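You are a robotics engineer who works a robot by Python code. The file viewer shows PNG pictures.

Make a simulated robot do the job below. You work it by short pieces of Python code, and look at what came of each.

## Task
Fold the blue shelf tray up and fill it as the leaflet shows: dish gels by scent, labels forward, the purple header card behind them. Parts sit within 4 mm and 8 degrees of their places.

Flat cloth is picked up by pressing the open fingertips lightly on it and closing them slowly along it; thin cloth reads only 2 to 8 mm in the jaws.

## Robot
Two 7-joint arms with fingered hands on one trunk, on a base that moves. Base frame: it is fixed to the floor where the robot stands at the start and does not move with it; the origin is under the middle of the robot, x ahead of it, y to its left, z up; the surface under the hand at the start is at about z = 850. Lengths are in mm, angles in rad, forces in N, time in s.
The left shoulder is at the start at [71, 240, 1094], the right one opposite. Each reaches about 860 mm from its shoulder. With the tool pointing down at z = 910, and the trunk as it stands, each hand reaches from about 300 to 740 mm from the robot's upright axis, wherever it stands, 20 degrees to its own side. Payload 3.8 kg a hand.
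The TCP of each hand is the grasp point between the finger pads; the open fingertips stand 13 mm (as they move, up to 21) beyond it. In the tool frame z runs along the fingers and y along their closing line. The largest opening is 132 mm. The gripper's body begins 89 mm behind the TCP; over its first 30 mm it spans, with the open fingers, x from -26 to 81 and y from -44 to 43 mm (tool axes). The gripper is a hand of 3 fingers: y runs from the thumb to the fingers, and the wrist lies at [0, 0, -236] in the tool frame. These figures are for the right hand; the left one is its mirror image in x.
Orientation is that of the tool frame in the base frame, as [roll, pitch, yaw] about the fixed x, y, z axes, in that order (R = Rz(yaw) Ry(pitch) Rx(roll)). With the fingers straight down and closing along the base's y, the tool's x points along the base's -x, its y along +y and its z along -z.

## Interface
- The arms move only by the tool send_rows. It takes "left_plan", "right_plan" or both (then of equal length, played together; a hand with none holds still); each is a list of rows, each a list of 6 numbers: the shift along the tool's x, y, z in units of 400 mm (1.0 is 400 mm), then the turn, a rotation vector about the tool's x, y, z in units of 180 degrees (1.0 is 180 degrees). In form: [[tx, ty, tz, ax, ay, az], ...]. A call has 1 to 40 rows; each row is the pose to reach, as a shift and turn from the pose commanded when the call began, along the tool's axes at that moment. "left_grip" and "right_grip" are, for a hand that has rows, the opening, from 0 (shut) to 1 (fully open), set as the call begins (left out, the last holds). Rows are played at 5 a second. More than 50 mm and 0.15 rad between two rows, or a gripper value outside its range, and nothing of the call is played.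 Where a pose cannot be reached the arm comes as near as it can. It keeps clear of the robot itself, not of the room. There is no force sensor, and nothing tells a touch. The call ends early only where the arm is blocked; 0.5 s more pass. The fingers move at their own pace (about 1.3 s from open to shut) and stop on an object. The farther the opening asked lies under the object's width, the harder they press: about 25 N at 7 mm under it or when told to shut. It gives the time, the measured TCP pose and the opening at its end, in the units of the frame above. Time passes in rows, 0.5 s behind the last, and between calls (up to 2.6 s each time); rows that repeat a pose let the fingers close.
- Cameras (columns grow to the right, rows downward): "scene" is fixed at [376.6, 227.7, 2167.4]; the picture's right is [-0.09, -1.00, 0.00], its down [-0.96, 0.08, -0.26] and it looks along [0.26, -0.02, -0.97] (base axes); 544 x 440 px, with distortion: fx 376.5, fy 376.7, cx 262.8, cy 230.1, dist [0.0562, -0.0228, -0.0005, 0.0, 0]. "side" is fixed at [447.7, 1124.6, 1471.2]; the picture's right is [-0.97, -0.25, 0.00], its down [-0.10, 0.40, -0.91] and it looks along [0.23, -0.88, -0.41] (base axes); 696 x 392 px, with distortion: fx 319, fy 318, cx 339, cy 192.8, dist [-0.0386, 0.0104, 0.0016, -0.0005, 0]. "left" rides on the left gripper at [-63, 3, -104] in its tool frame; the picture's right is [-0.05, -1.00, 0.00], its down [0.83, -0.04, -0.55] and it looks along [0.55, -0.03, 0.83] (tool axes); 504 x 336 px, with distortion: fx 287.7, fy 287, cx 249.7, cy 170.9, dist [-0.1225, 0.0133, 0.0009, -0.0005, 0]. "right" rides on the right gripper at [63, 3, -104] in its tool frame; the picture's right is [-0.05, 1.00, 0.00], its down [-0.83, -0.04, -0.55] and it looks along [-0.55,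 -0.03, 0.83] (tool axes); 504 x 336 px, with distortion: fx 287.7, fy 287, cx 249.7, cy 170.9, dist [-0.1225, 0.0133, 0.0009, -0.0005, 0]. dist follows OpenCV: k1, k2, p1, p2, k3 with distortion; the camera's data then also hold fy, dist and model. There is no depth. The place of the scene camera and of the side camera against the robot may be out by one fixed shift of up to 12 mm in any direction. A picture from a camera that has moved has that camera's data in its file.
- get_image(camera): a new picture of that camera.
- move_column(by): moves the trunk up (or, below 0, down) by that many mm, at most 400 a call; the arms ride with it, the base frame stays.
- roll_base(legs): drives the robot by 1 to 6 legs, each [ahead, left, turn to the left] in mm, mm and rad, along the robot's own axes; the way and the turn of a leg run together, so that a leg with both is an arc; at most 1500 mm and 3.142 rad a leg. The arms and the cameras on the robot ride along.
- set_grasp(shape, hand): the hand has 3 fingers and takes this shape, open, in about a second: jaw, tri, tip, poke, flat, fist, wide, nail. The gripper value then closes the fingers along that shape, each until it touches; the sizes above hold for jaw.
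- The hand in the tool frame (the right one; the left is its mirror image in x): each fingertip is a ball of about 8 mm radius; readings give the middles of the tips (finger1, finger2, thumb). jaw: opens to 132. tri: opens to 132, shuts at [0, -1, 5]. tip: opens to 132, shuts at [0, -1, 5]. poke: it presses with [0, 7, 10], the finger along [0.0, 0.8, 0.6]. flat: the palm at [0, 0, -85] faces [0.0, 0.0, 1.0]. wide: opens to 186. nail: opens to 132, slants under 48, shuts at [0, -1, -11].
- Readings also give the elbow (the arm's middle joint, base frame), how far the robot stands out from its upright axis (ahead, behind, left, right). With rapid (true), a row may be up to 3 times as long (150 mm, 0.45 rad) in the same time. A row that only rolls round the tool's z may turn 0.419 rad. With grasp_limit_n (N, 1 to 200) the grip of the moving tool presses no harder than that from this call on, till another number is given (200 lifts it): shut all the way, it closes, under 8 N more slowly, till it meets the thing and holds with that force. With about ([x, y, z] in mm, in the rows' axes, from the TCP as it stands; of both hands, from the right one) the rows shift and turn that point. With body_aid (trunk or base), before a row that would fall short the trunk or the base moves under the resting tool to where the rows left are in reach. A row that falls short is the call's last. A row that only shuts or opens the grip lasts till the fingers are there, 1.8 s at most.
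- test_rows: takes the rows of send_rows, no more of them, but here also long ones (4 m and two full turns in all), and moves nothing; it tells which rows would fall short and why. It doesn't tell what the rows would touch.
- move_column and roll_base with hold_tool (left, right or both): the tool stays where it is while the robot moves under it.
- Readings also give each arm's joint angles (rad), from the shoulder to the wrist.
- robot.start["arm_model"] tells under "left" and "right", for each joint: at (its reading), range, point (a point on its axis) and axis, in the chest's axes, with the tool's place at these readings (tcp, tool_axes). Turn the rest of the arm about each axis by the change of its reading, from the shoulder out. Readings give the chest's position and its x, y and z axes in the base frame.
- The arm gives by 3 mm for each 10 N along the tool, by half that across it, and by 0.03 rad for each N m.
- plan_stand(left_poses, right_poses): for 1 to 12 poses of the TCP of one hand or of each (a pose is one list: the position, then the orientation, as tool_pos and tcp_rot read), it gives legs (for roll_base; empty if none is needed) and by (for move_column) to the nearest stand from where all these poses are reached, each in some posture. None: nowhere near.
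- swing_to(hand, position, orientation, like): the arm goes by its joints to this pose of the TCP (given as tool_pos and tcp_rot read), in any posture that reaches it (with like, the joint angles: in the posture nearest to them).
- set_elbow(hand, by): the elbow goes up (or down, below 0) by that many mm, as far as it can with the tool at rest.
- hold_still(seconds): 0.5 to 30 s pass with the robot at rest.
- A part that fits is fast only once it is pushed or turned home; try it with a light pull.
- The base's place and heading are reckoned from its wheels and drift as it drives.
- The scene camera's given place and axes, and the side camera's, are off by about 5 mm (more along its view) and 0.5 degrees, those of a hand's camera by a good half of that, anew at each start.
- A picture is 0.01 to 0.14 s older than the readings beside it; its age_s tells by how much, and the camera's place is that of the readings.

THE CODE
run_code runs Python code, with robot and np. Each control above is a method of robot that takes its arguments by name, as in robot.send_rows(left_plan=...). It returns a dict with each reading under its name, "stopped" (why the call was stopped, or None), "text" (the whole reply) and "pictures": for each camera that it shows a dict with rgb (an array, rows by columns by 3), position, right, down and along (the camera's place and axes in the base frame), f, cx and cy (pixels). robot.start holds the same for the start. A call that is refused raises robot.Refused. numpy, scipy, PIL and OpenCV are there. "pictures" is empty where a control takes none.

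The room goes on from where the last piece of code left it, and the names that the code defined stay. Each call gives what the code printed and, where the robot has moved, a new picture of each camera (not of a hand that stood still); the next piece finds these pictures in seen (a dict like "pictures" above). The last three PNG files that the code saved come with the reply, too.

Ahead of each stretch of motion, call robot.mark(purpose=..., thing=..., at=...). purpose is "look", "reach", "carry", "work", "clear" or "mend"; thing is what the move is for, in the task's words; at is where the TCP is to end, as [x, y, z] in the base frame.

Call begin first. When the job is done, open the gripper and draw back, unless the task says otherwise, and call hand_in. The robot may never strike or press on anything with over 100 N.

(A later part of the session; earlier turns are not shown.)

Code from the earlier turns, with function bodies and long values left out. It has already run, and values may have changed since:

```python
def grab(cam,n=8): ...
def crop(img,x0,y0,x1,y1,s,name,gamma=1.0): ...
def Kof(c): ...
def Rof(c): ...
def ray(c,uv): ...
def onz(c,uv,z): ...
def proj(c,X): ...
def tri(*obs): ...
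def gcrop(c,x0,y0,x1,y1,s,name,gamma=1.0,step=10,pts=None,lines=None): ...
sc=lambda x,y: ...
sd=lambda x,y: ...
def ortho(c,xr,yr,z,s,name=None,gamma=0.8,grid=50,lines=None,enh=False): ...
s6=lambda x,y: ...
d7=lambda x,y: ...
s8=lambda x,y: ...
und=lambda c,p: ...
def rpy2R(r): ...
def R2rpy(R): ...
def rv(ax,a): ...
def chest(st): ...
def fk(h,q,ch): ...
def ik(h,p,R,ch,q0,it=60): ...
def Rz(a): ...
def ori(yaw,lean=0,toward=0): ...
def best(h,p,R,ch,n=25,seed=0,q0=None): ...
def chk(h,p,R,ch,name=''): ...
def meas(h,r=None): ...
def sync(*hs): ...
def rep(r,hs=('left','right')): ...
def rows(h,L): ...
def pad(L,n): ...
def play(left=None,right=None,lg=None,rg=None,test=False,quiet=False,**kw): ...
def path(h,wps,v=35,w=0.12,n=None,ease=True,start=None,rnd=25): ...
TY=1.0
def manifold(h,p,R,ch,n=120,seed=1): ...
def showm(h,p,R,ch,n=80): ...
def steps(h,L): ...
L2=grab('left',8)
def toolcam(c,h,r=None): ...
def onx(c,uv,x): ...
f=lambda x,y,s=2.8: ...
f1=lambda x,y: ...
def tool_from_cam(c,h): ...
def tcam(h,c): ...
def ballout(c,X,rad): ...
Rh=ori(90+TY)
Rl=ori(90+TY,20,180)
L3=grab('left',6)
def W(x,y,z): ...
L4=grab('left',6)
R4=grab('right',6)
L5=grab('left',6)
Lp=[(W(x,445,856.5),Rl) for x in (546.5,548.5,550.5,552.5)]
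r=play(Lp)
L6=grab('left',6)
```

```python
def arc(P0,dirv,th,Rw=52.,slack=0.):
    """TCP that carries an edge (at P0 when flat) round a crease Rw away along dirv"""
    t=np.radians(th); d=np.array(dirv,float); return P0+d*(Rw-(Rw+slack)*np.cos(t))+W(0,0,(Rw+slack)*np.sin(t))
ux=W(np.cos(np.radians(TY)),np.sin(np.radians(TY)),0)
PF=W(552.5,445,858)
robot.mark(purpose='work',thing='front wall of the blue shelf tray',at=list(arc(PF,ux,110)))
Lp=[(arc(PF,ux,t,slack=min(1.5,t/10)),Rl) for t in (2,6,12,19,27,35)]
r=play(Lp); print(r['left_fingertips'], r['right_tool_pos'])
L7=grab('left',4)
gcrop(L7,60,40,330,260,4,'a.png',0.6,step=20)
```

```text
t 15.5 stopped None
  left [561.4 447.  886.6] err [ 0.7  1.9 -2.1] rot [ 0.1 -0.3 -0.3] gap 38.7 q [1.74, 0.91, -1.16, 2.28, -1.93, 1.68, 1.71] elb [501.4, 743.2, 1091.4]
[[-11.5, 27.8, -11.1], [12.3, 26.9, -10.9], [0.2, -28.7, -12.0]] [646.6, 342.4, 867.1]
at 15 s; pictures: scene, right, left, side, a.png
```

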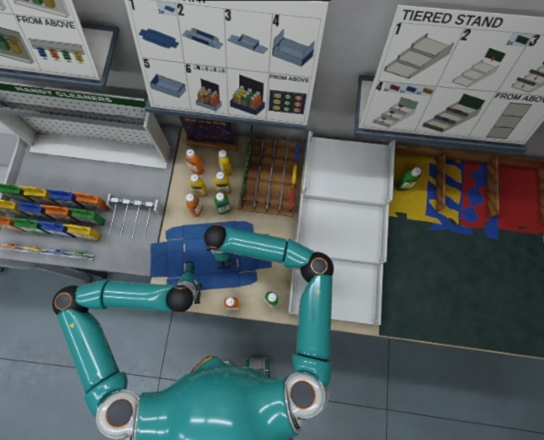

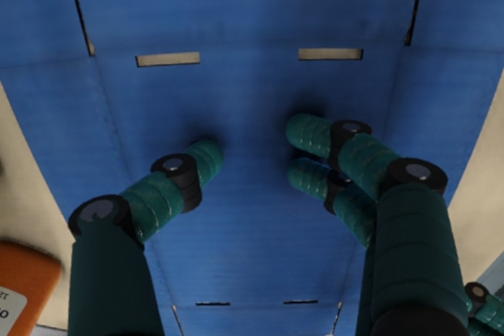

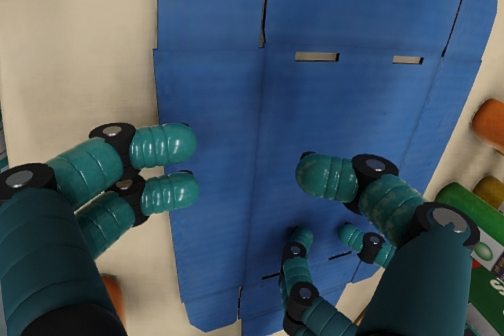

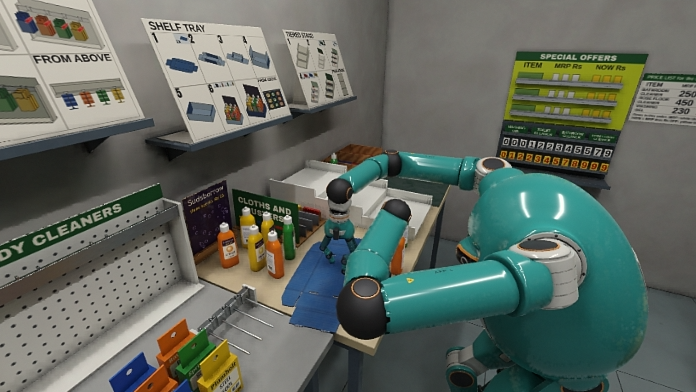

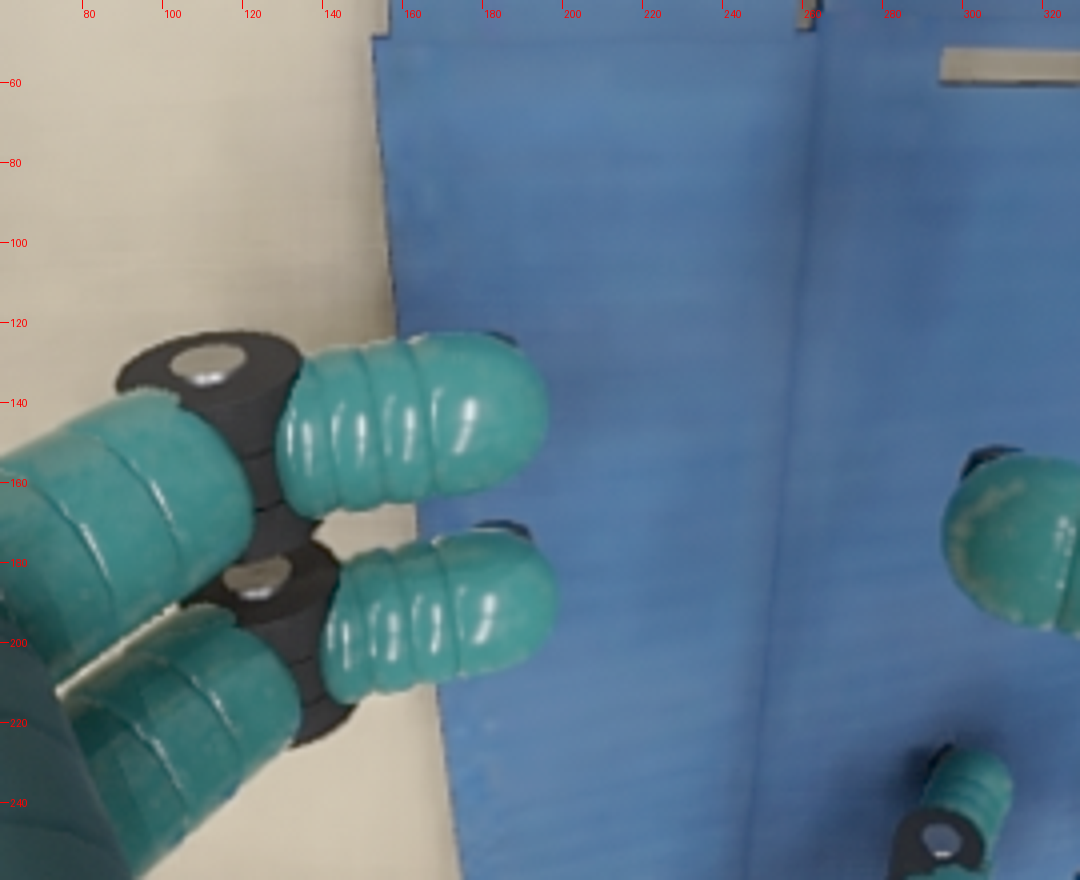

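```python
L7=grab('left',8); R7=grab('right',8); D7=grab('side',8)
gcrop(L7,130,0,500,336,3.6,'a.png',0.6,step=20)
gcrop(R7,0,0,504,336,2.8,'b.png',0.5,step=20)
a=np.hstack([L3['rgb'][:,130:],L7['rgb'][:,130:]]); crop(a,0,0,a.shape[1],336,2,'c.png',0.6)
```

```text
at 15 s; pictures: a.png, b.png, c.png
```

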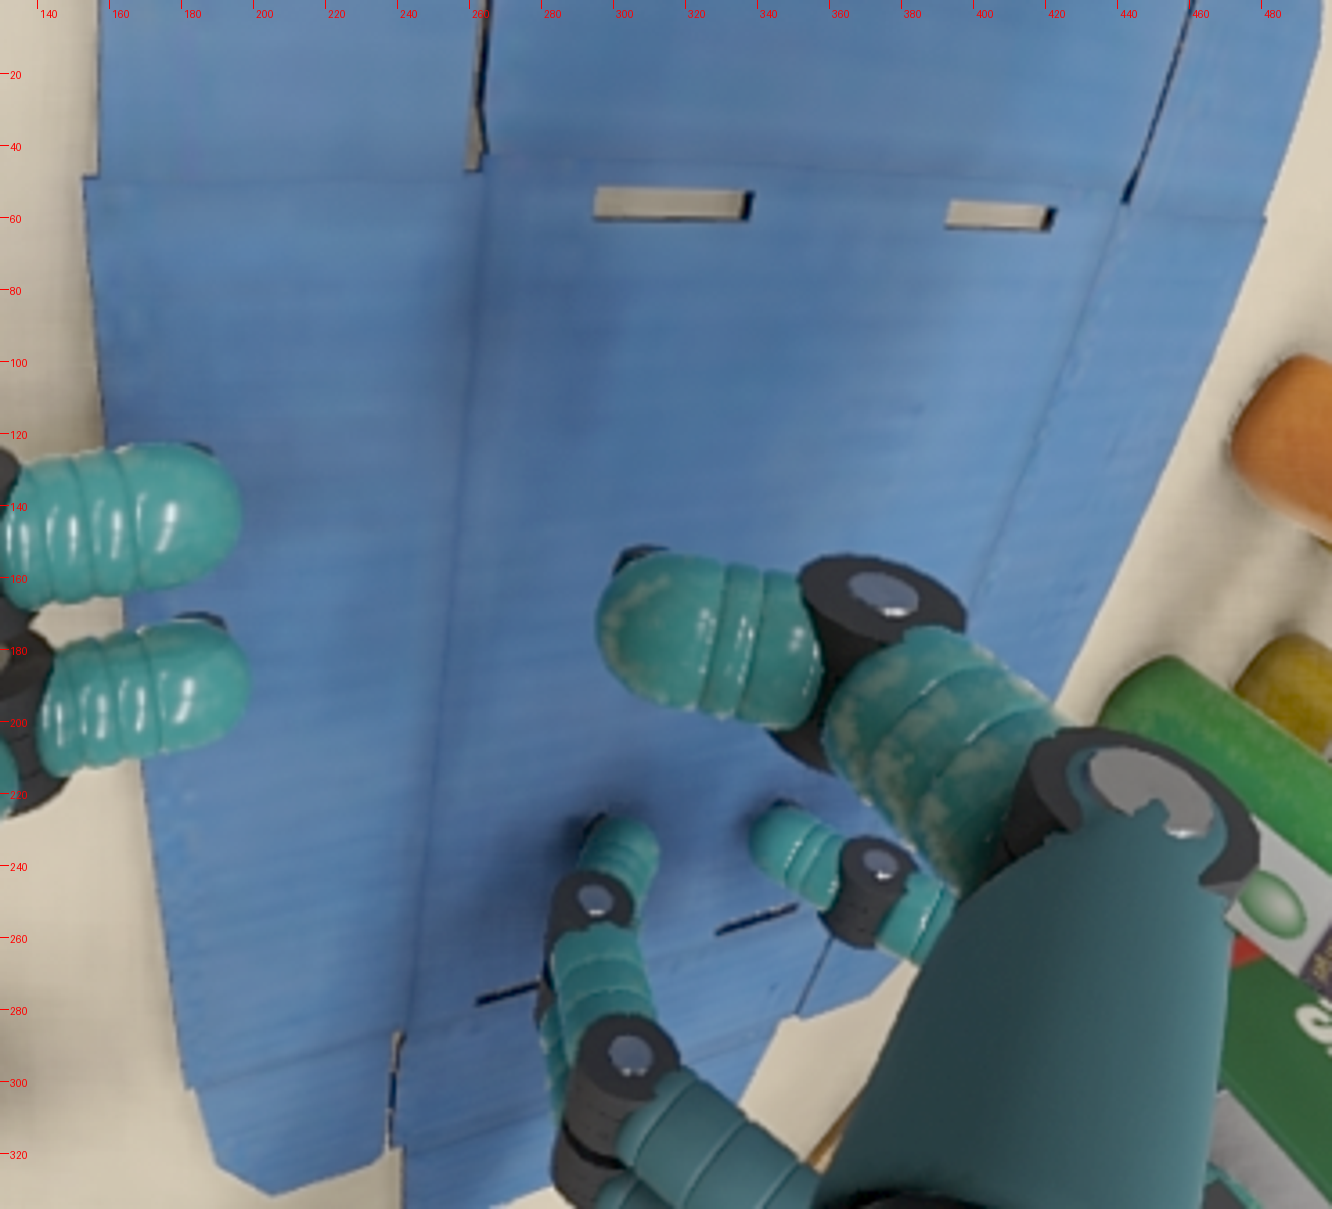

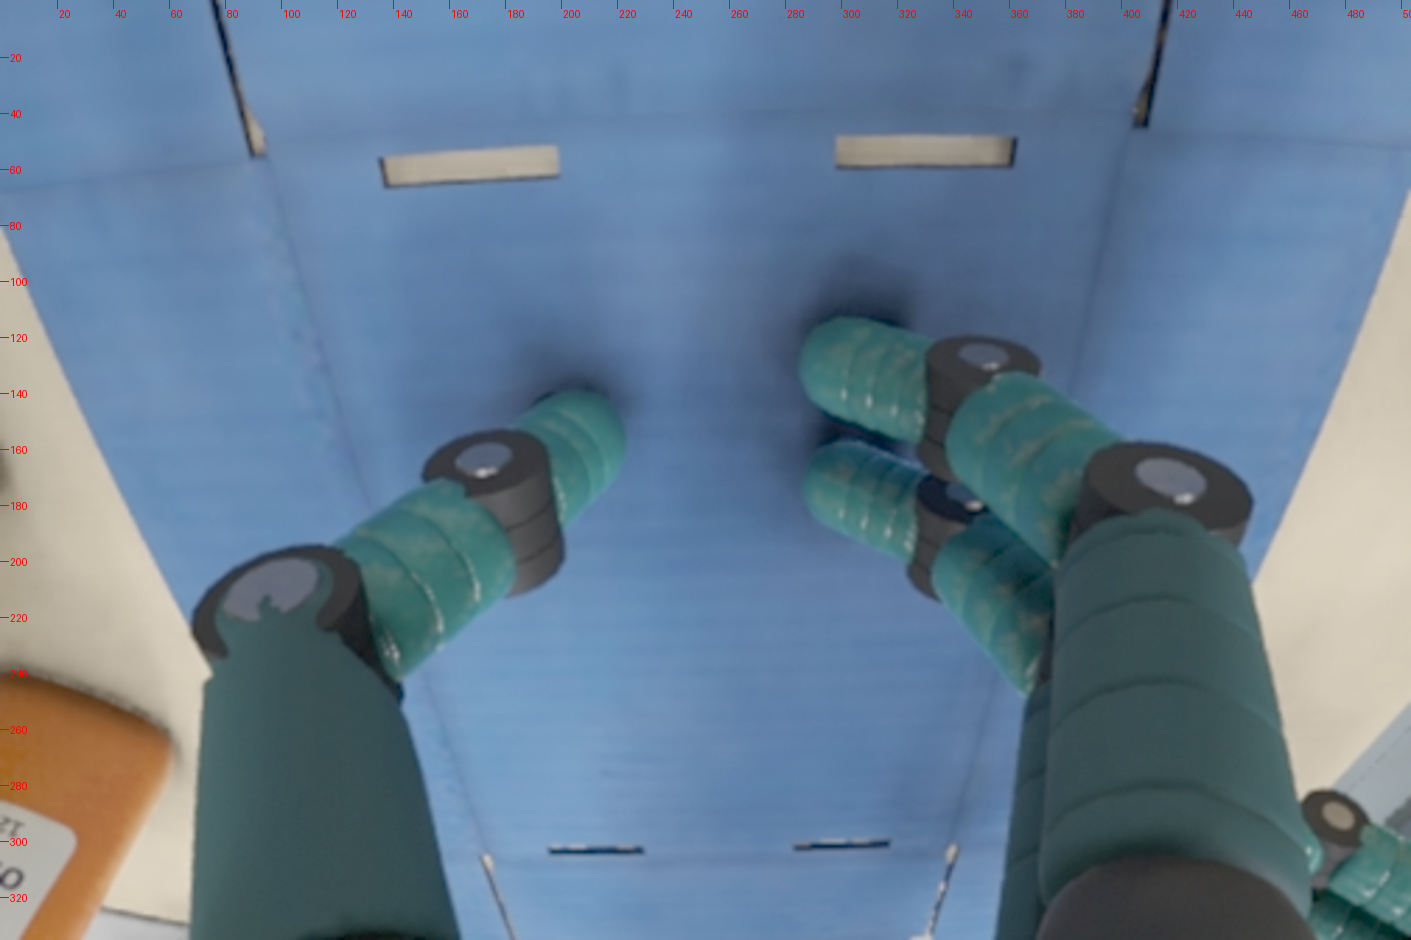

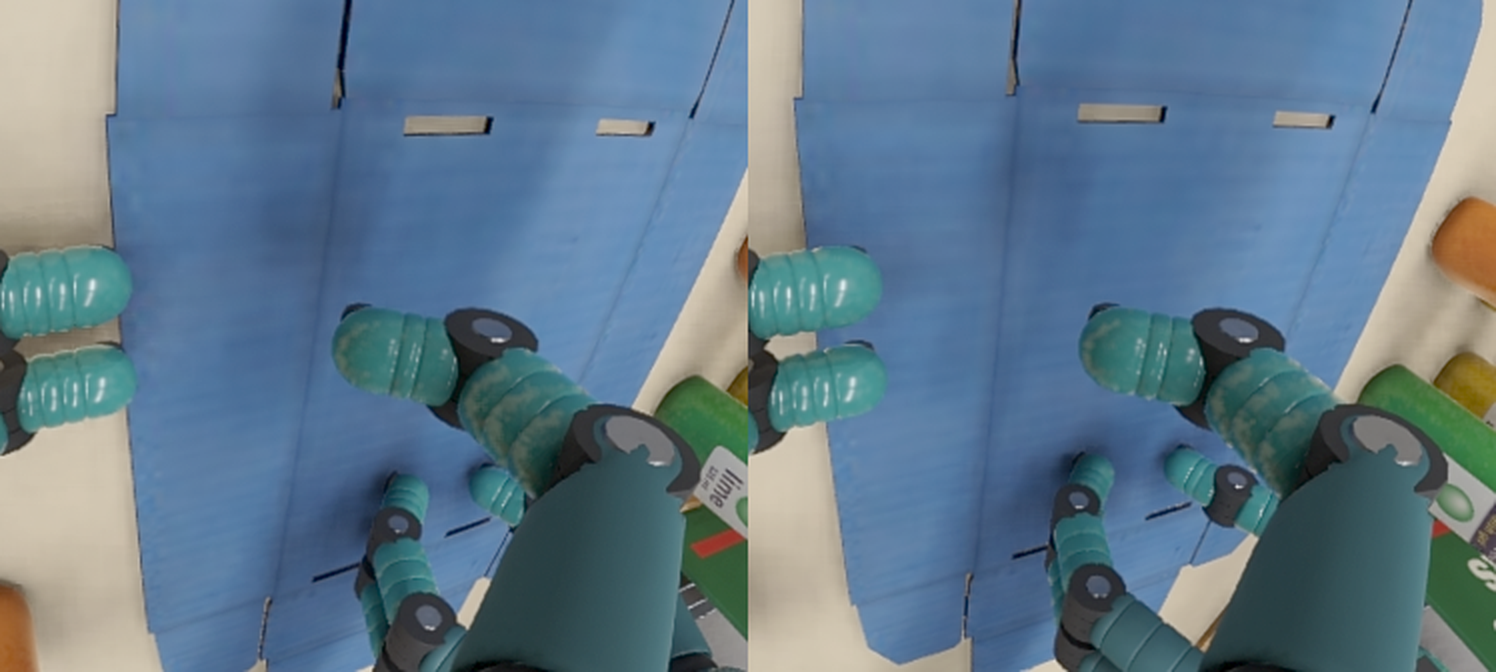

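```python
L7=grab('left',30)
gcrop(L7,280,212,385,275,13,'a.png',0.45,step=10)
gcrop(L2,320,225,400,275,16,'b.png',0.45,step=10)
a=np.hstack([L4['rgb'][115:215,160:215],L5['rgb'][115:215,160:215],L6['rgb'][115:215,160:215]]); crop(a,0,0,a.shape[1],100,9,'c.png',0.5)
```

```text
at 15 s; pictures: a.png, b.png, c.png
```

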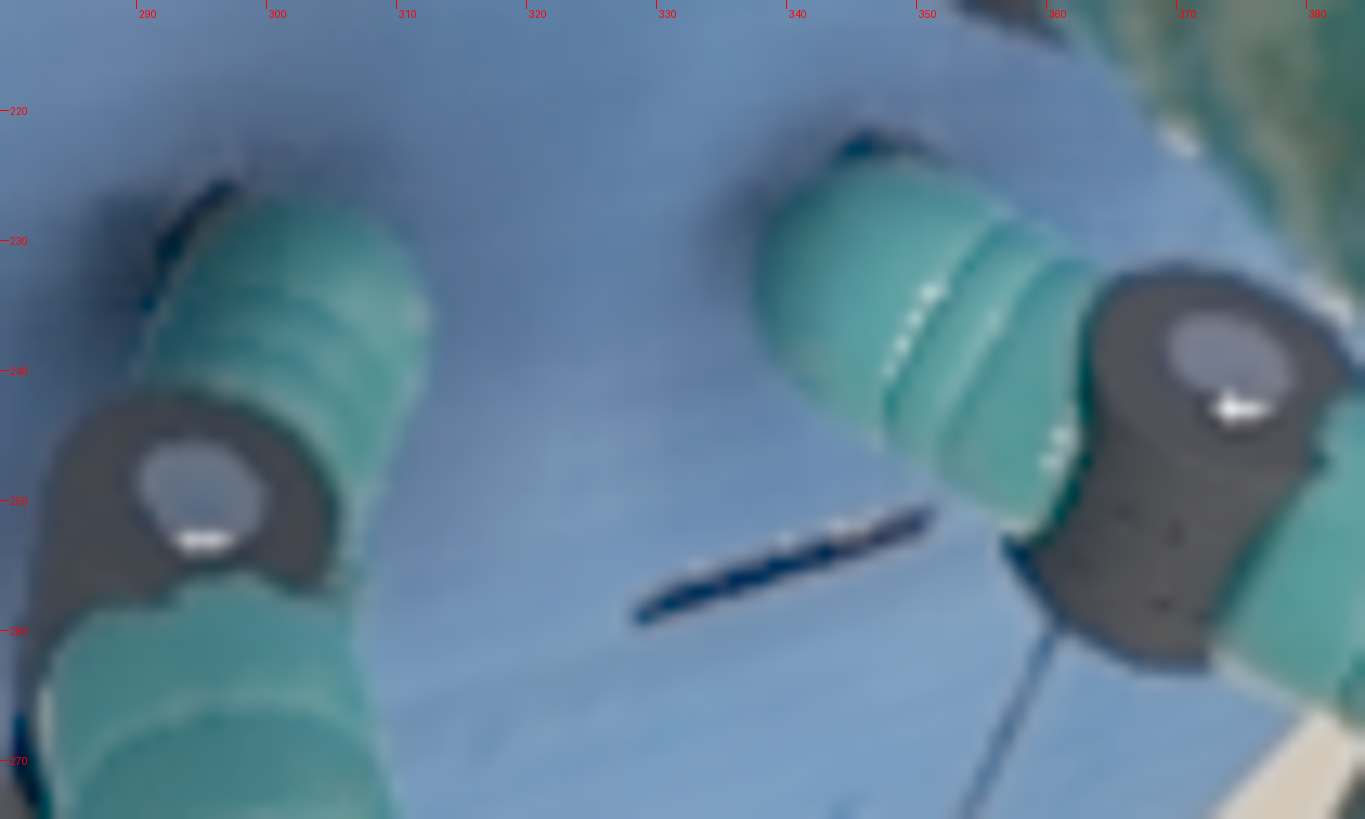

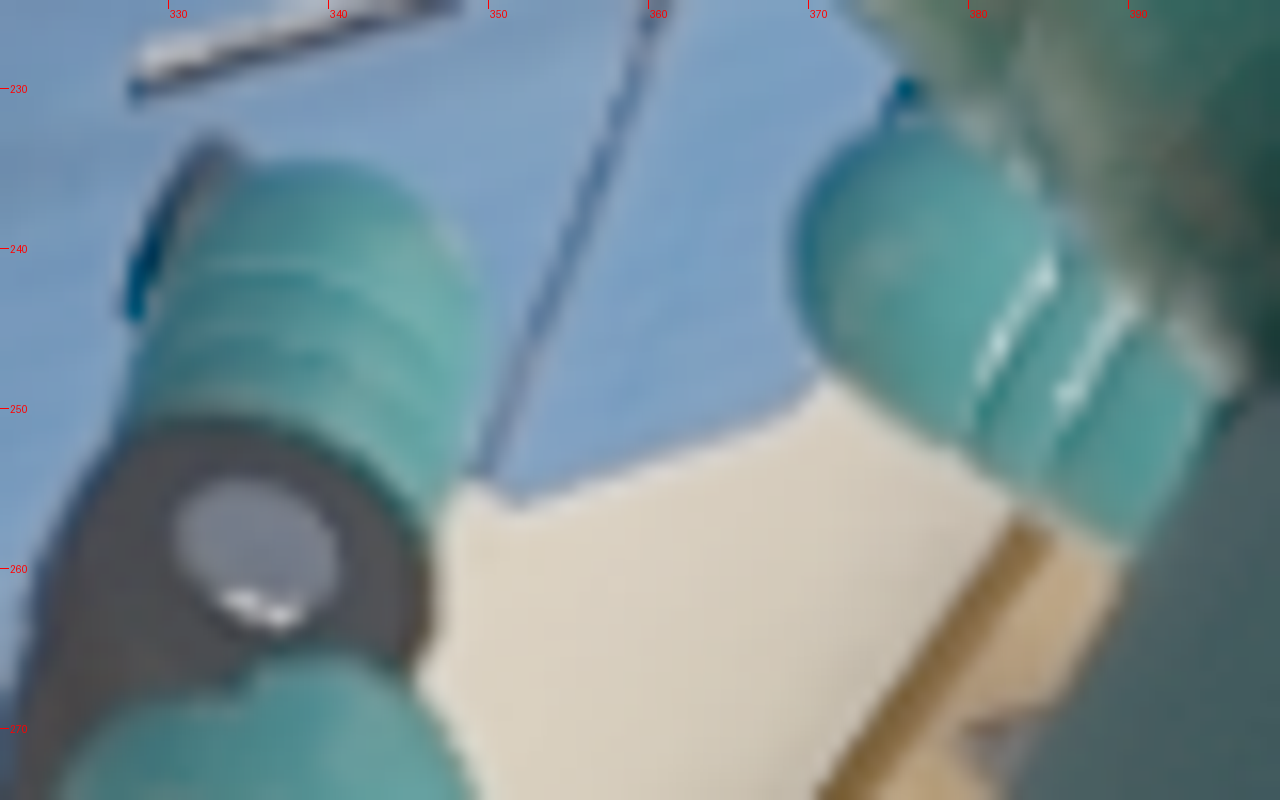

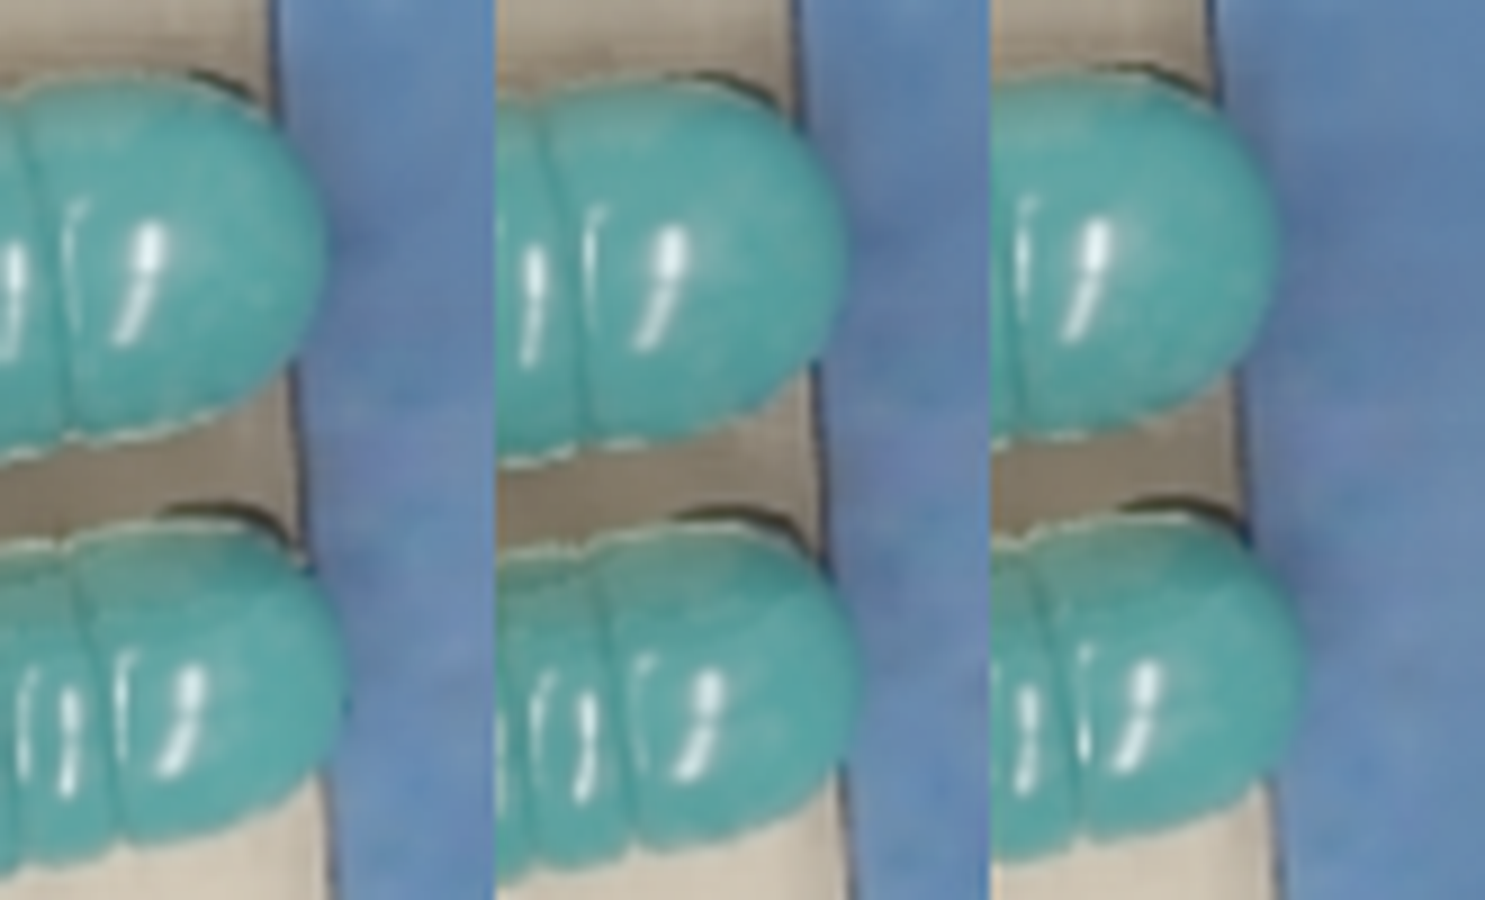

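```python
robot.mark(purpose='mend',thing='front wall of the blue shelf tray',at=[555,425,850])
Rl6=ori(90,6,180)
Lp=path('left',[((545.4,425,862),Rl6)],n=5)+[(W(545.4,425,z),Rl6) for z in (856,852,849)]
Rp=[(W(646,342,861.5),Rh)]
t=play(Lp,Rp,test=True)
if t['text'].startswith('every'):
    r=play(Lp,Rp); print(r['left_fingertips'])
    L8=grab('left',6); gcrop(L8,60,40,380,260,4,'a.png',0.6,step=20)
```

```text
every row is in reach
left fingertips at the last pose, as now bent (base frame): [[519.0, 438.0, 855.0], [519.0, 414.0, 855.0], [574.0, 426.0, 861.0]]
right fingertips at the last pose, as now bent (base frame): [[624.0, 329.0, 857.0], [622.0, 353.0, 857.0], [668.0, 342.0, 858.0]]
t 17.6 stopped None
  left [546.6 427.7 849.8] err [1.2 2.7 0.8] rot [ 0.1 -0.1 -0.2] gap 39.0 q [1.69, 0.82, -1.16, 2.1, -1.77, 1.65, 1.6] elb [507.5, 724.4, 1064.2]
  right [646.7 342.9 869.6] err [0.7 0.9 8.1] rot [ 0.1 -0.1 -0.2] gap 28.1 q [1.86, 0.72, -1.26, 1.58, 1.56, -1.57, -1.88] elb [530.6, 66.4, 1102.7]
[[-11.5, 27.8, -11.1], [12.3, 26.9, -10.9], [0.2, -28.7, -12.0]]
at 18 s; pictures: scene, left, side, a.png
```

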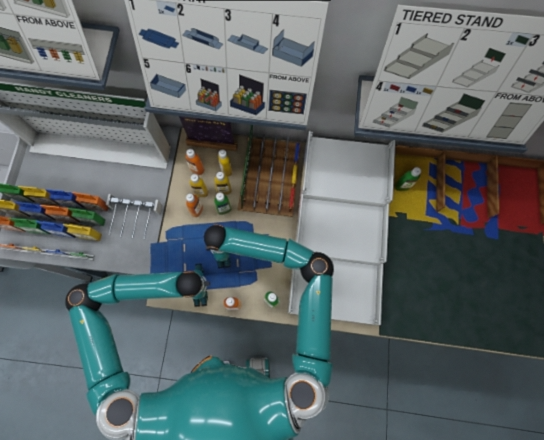

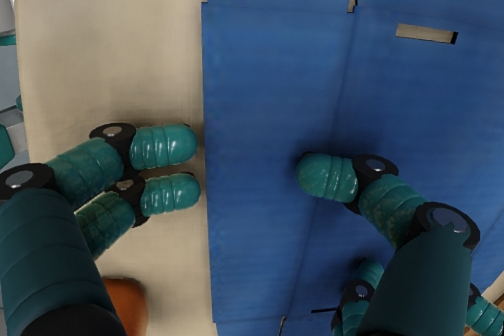

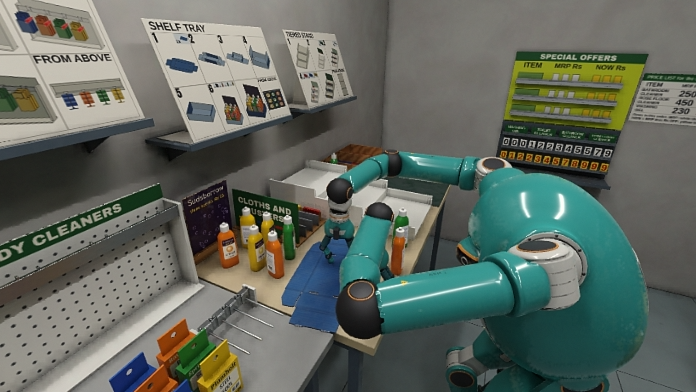

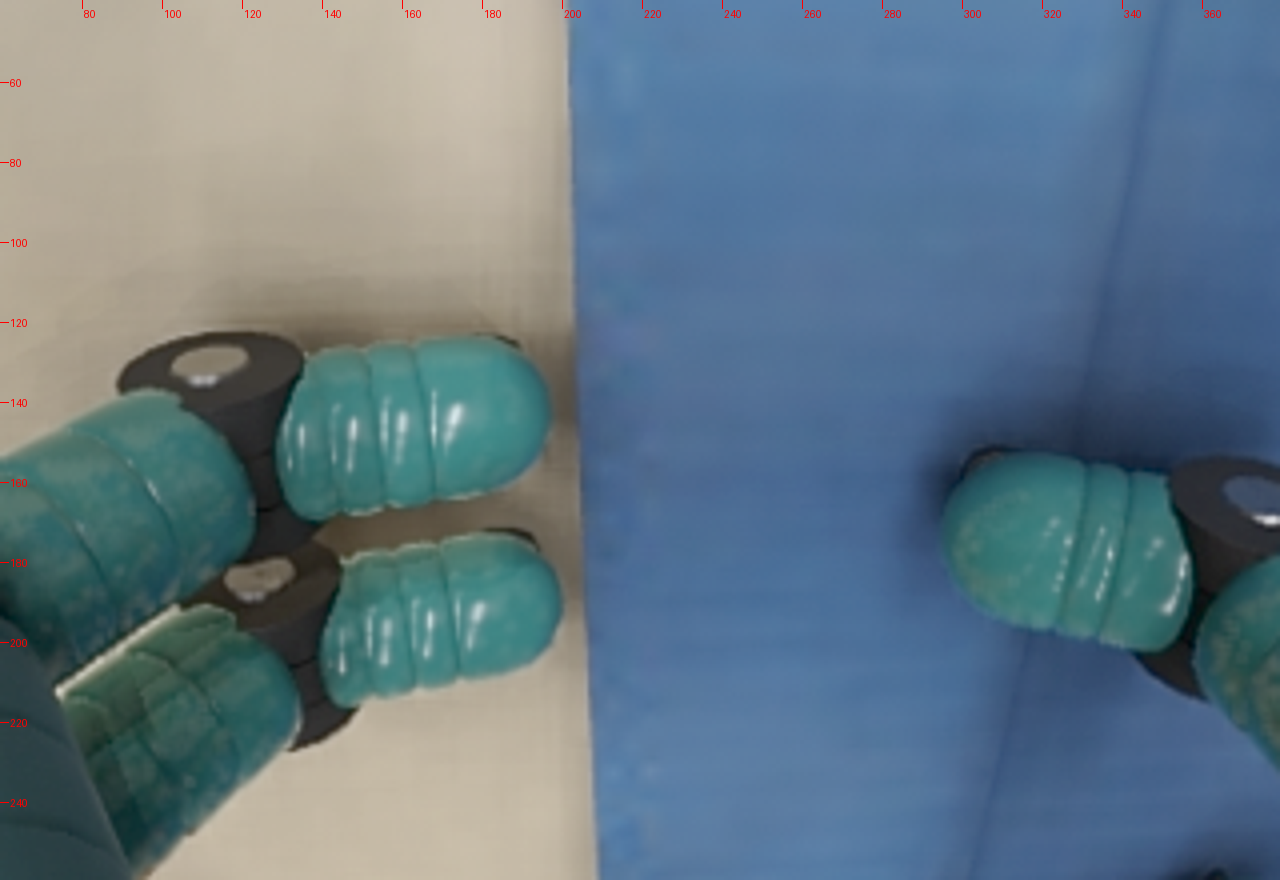

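```python
Lp=[(W(x,425,848),Rl6) for x in (548,551.5,555)]
r=play(Lp); print(r['left_fingertips'])
L9=grab('left',8); gcrop(L9,60,40,380,260,4,'a.png',0.6,step=20)
a=np.hstack([L8['rgb'][115:215,160:215],L9['rgb'][115:215,160:215]]); crop(a,0,0,a.shape[1],100,10,'c.png',0.5)
```

```text
t 18.7 stopped None
  left [553.4 425.7 850.2] err [-1.6  0.7  2.2] rot [ 0.1  0.4 -0.3] gap 41.2 q [1.7, 0.81, -1.16, 2.06, -1.77, 1.65, 1.58] elb [508.0, 722.2, 1066.6]
[[-12.0, 29.3, -11.0], [11.8, 29.4, -11.1], [0.2, -28.7, -12.0]]
at 19 s; pictures: scene, left, side, a.png, c.png
```

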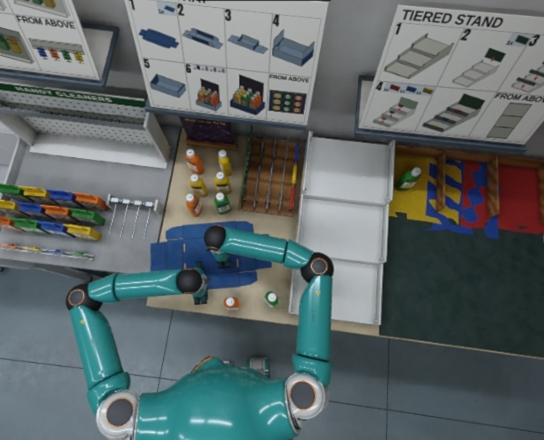

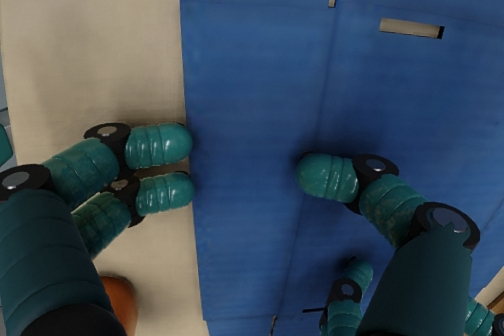

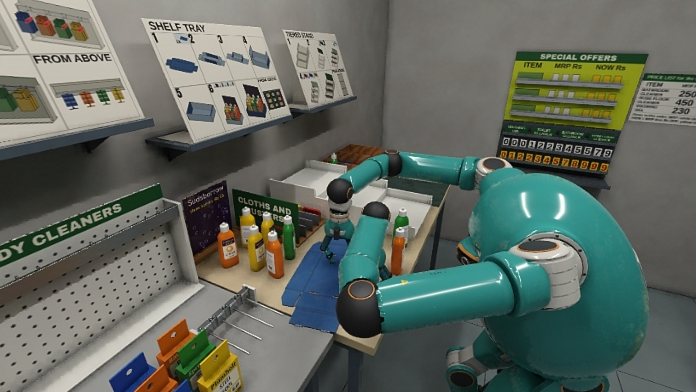

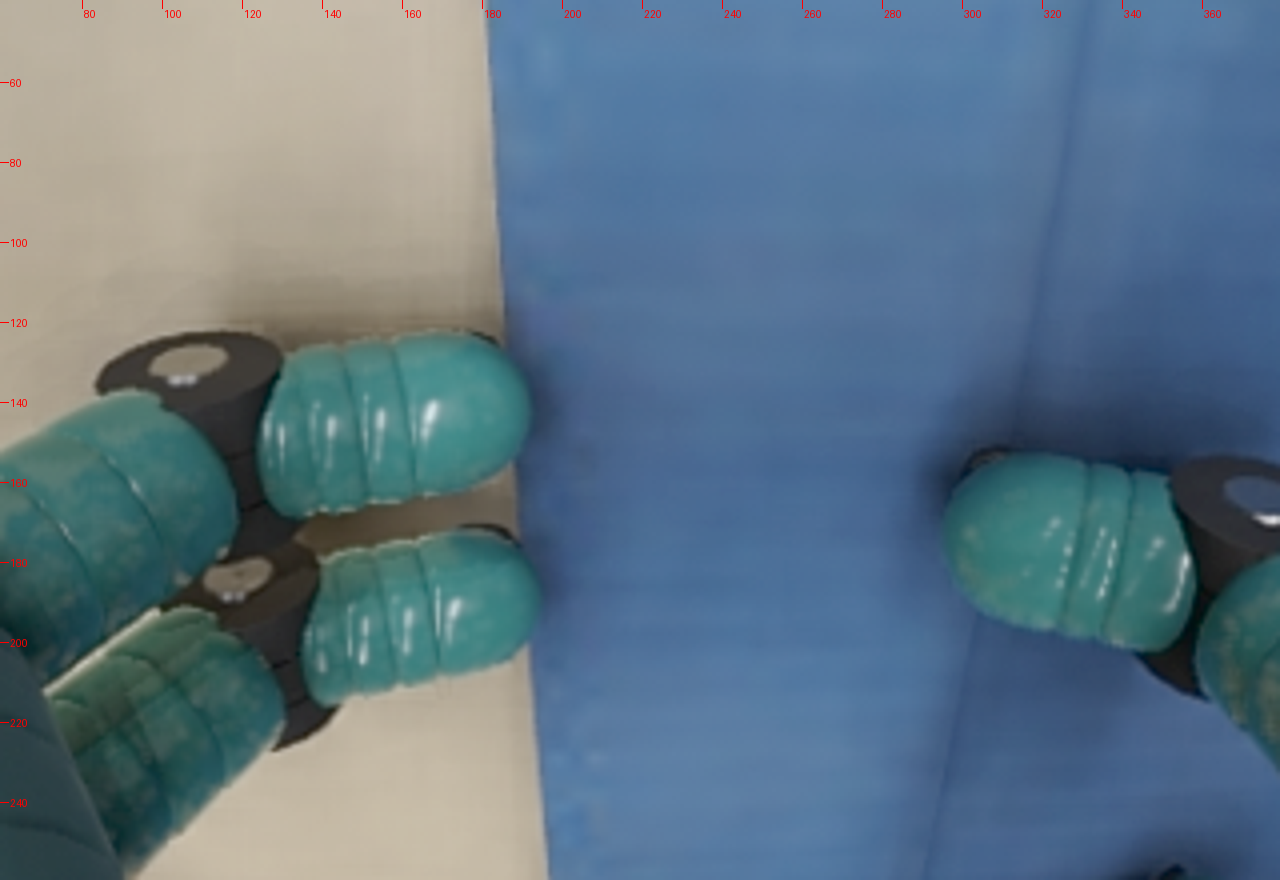

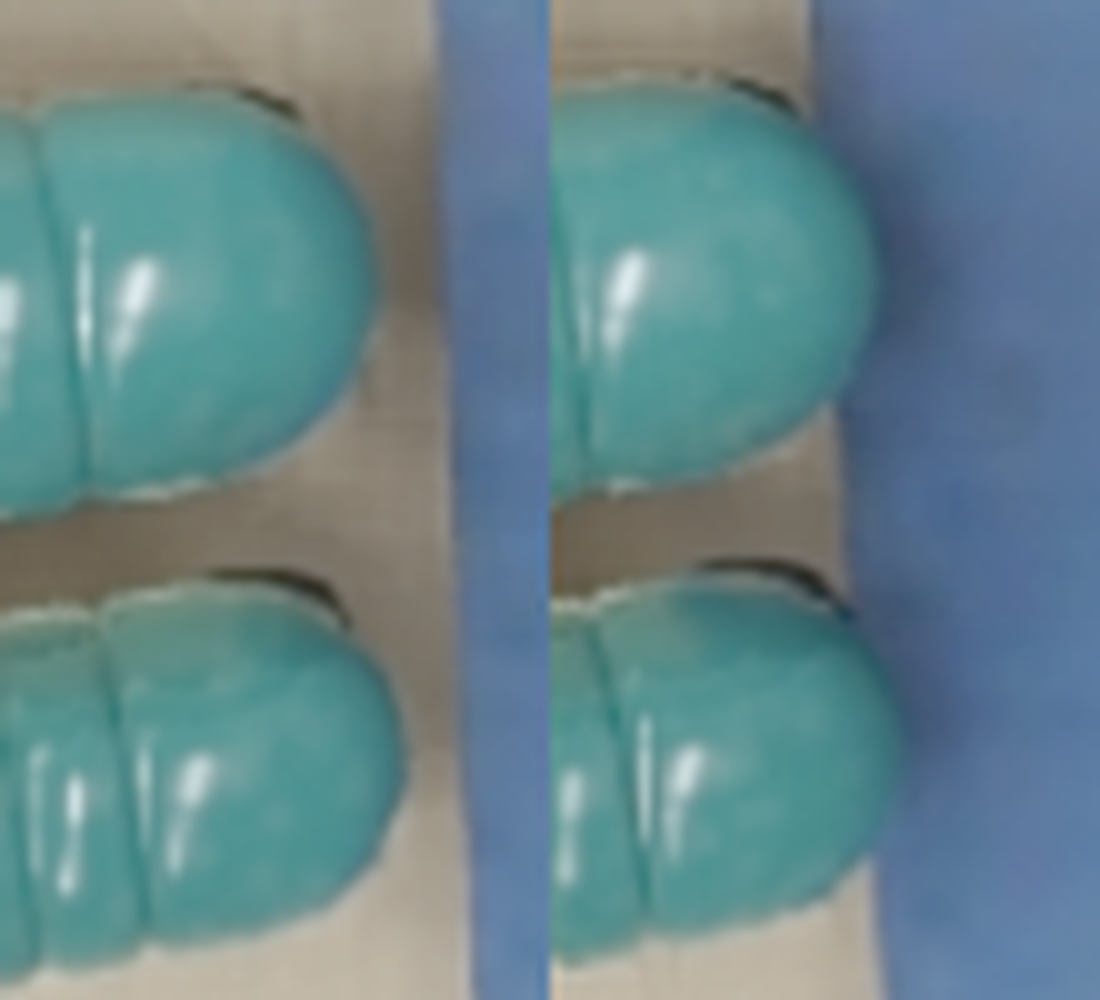

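```python
Lp=[(W(x,425,848),Rl6) for x in (556.5,558)]
r=play(Lp); print(r['left_fingertips'])
L10=grab('left',8); gcrop(L10,60,0,460,336,3,'a.png',0.6,step=20)
a=np.hstack([L9['rgb'][115:215,160:215],L10['rgb'][115:215,160:215]]); crop(a,0,0,a.shape[1],100,10,'c.png',0.5)
```

```text
t 19.6 stopped None
  left [555.2 425.5 850. ] err [-2.8  0.5  2. ] rot [ 0.2  0.4 -0.4] gap 40.5 q [1.7, 0.81, -1.16, 2.06, -1.76, 1.65, 1.57] elb [508.4, 724.5, 1065.2]
[[-12.0, 29.3, -11.0], [11.8, 29.4, -11.1], [0.2, -28.7, -12.0]]
at 20 s; pictures: scene, side, a.png, c.png
```

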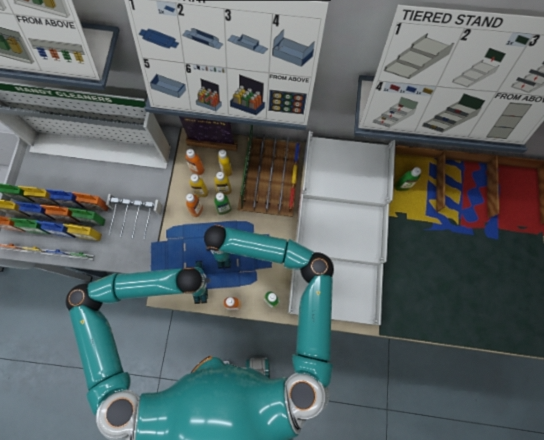

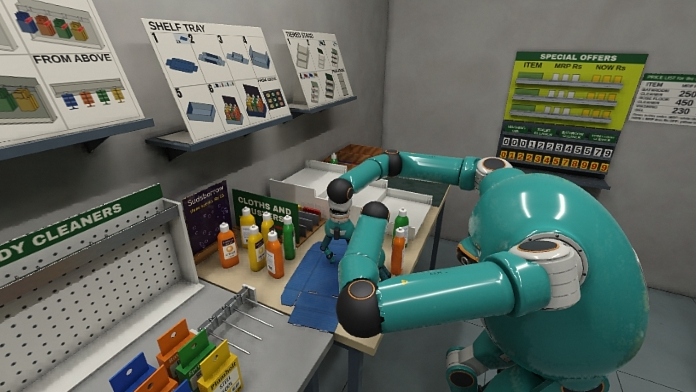

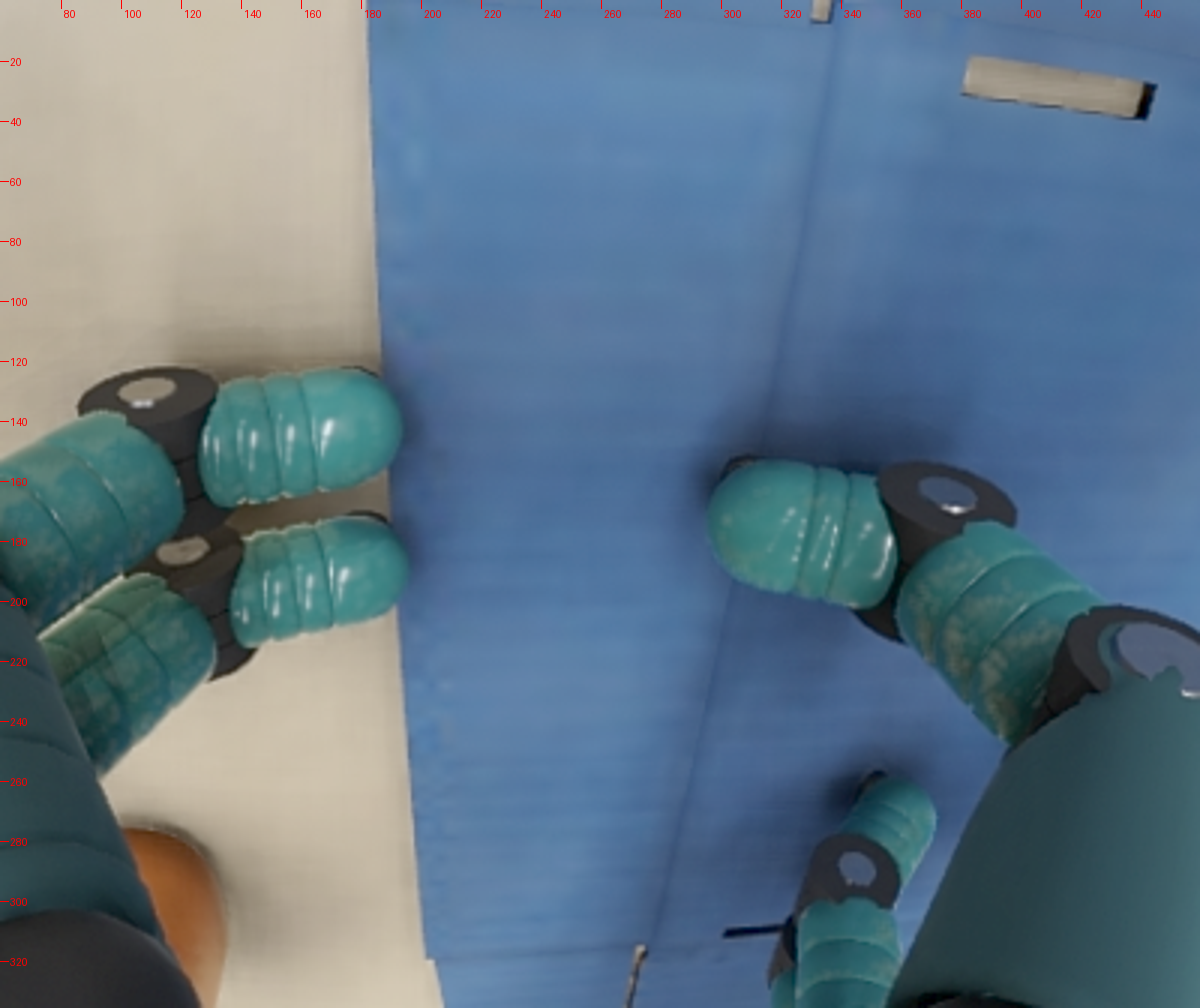

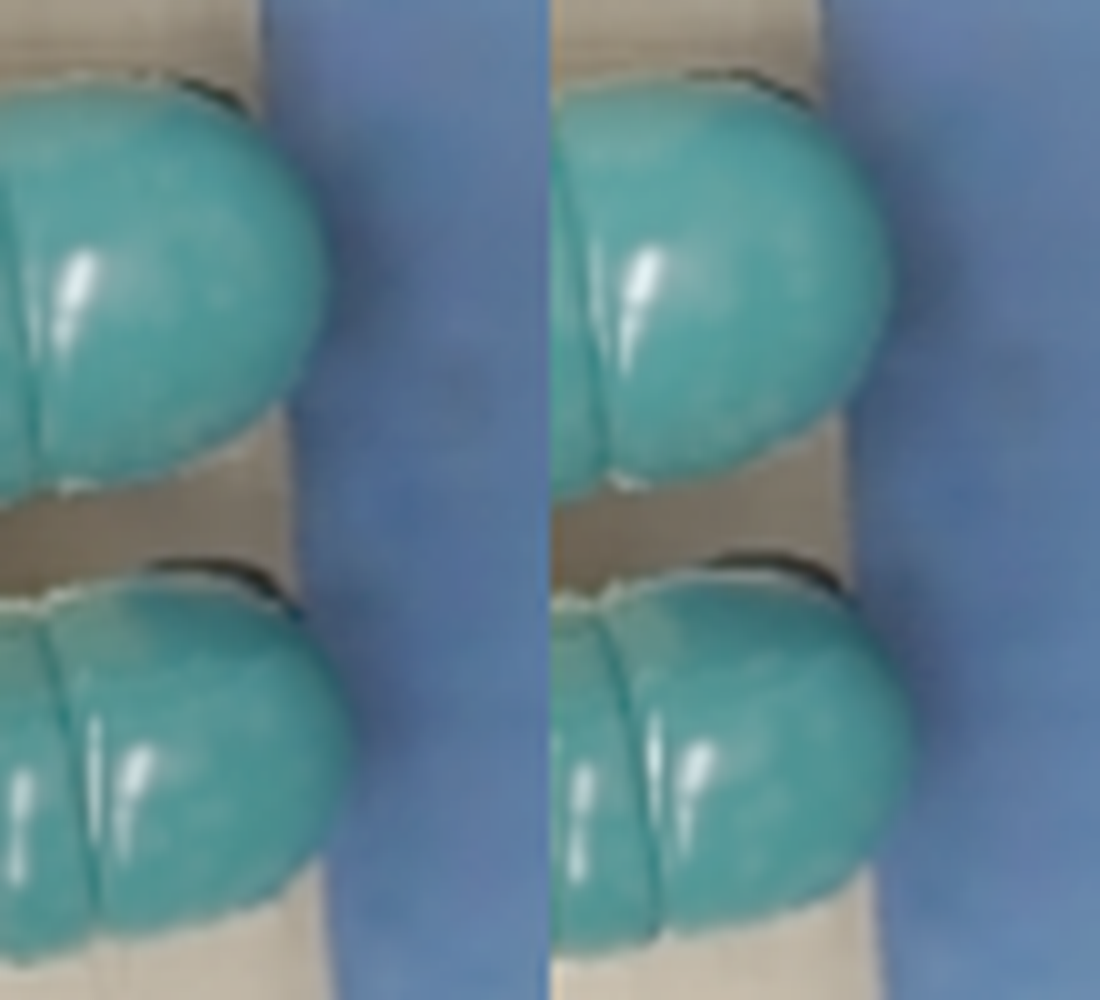

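```python
Lp=[(W(x,425,z),Rl6) for x,z in ((558,851),(558.5,853.5),(559,856),(559.8,858.5))]
r=play(Lp); print(r['left_fingertips'])
L11=grab('left',8); gcrop(L11,60,0,460,336,3,'a.png',0.6,step=20)
a=np.hstack([L10['rgb'][115:215,160:215],L11['rgb'][115:215,160:215]]); crop(a,0,0,a.shape[1],100,10,'c.png',0.5)
```

```text
t 20.9 stopped None
  left [560.8 425.1 854.8] err [ 1.   0.1 -3.7] rot [ 0.2  0.  -0.3] gap 38.8 q [1.71, 0.82, -1.15, 2.05, -1.76, 1.66, 1.56] elb [507.7, 722.7, 1068.4]
[[-12.3, 26.7, -9.6], [11.6, 27.8, -10.0], [0.2, -28.7, -12.0]]
at 21 s; pictures: scene, left, side, a.png, c.png
```

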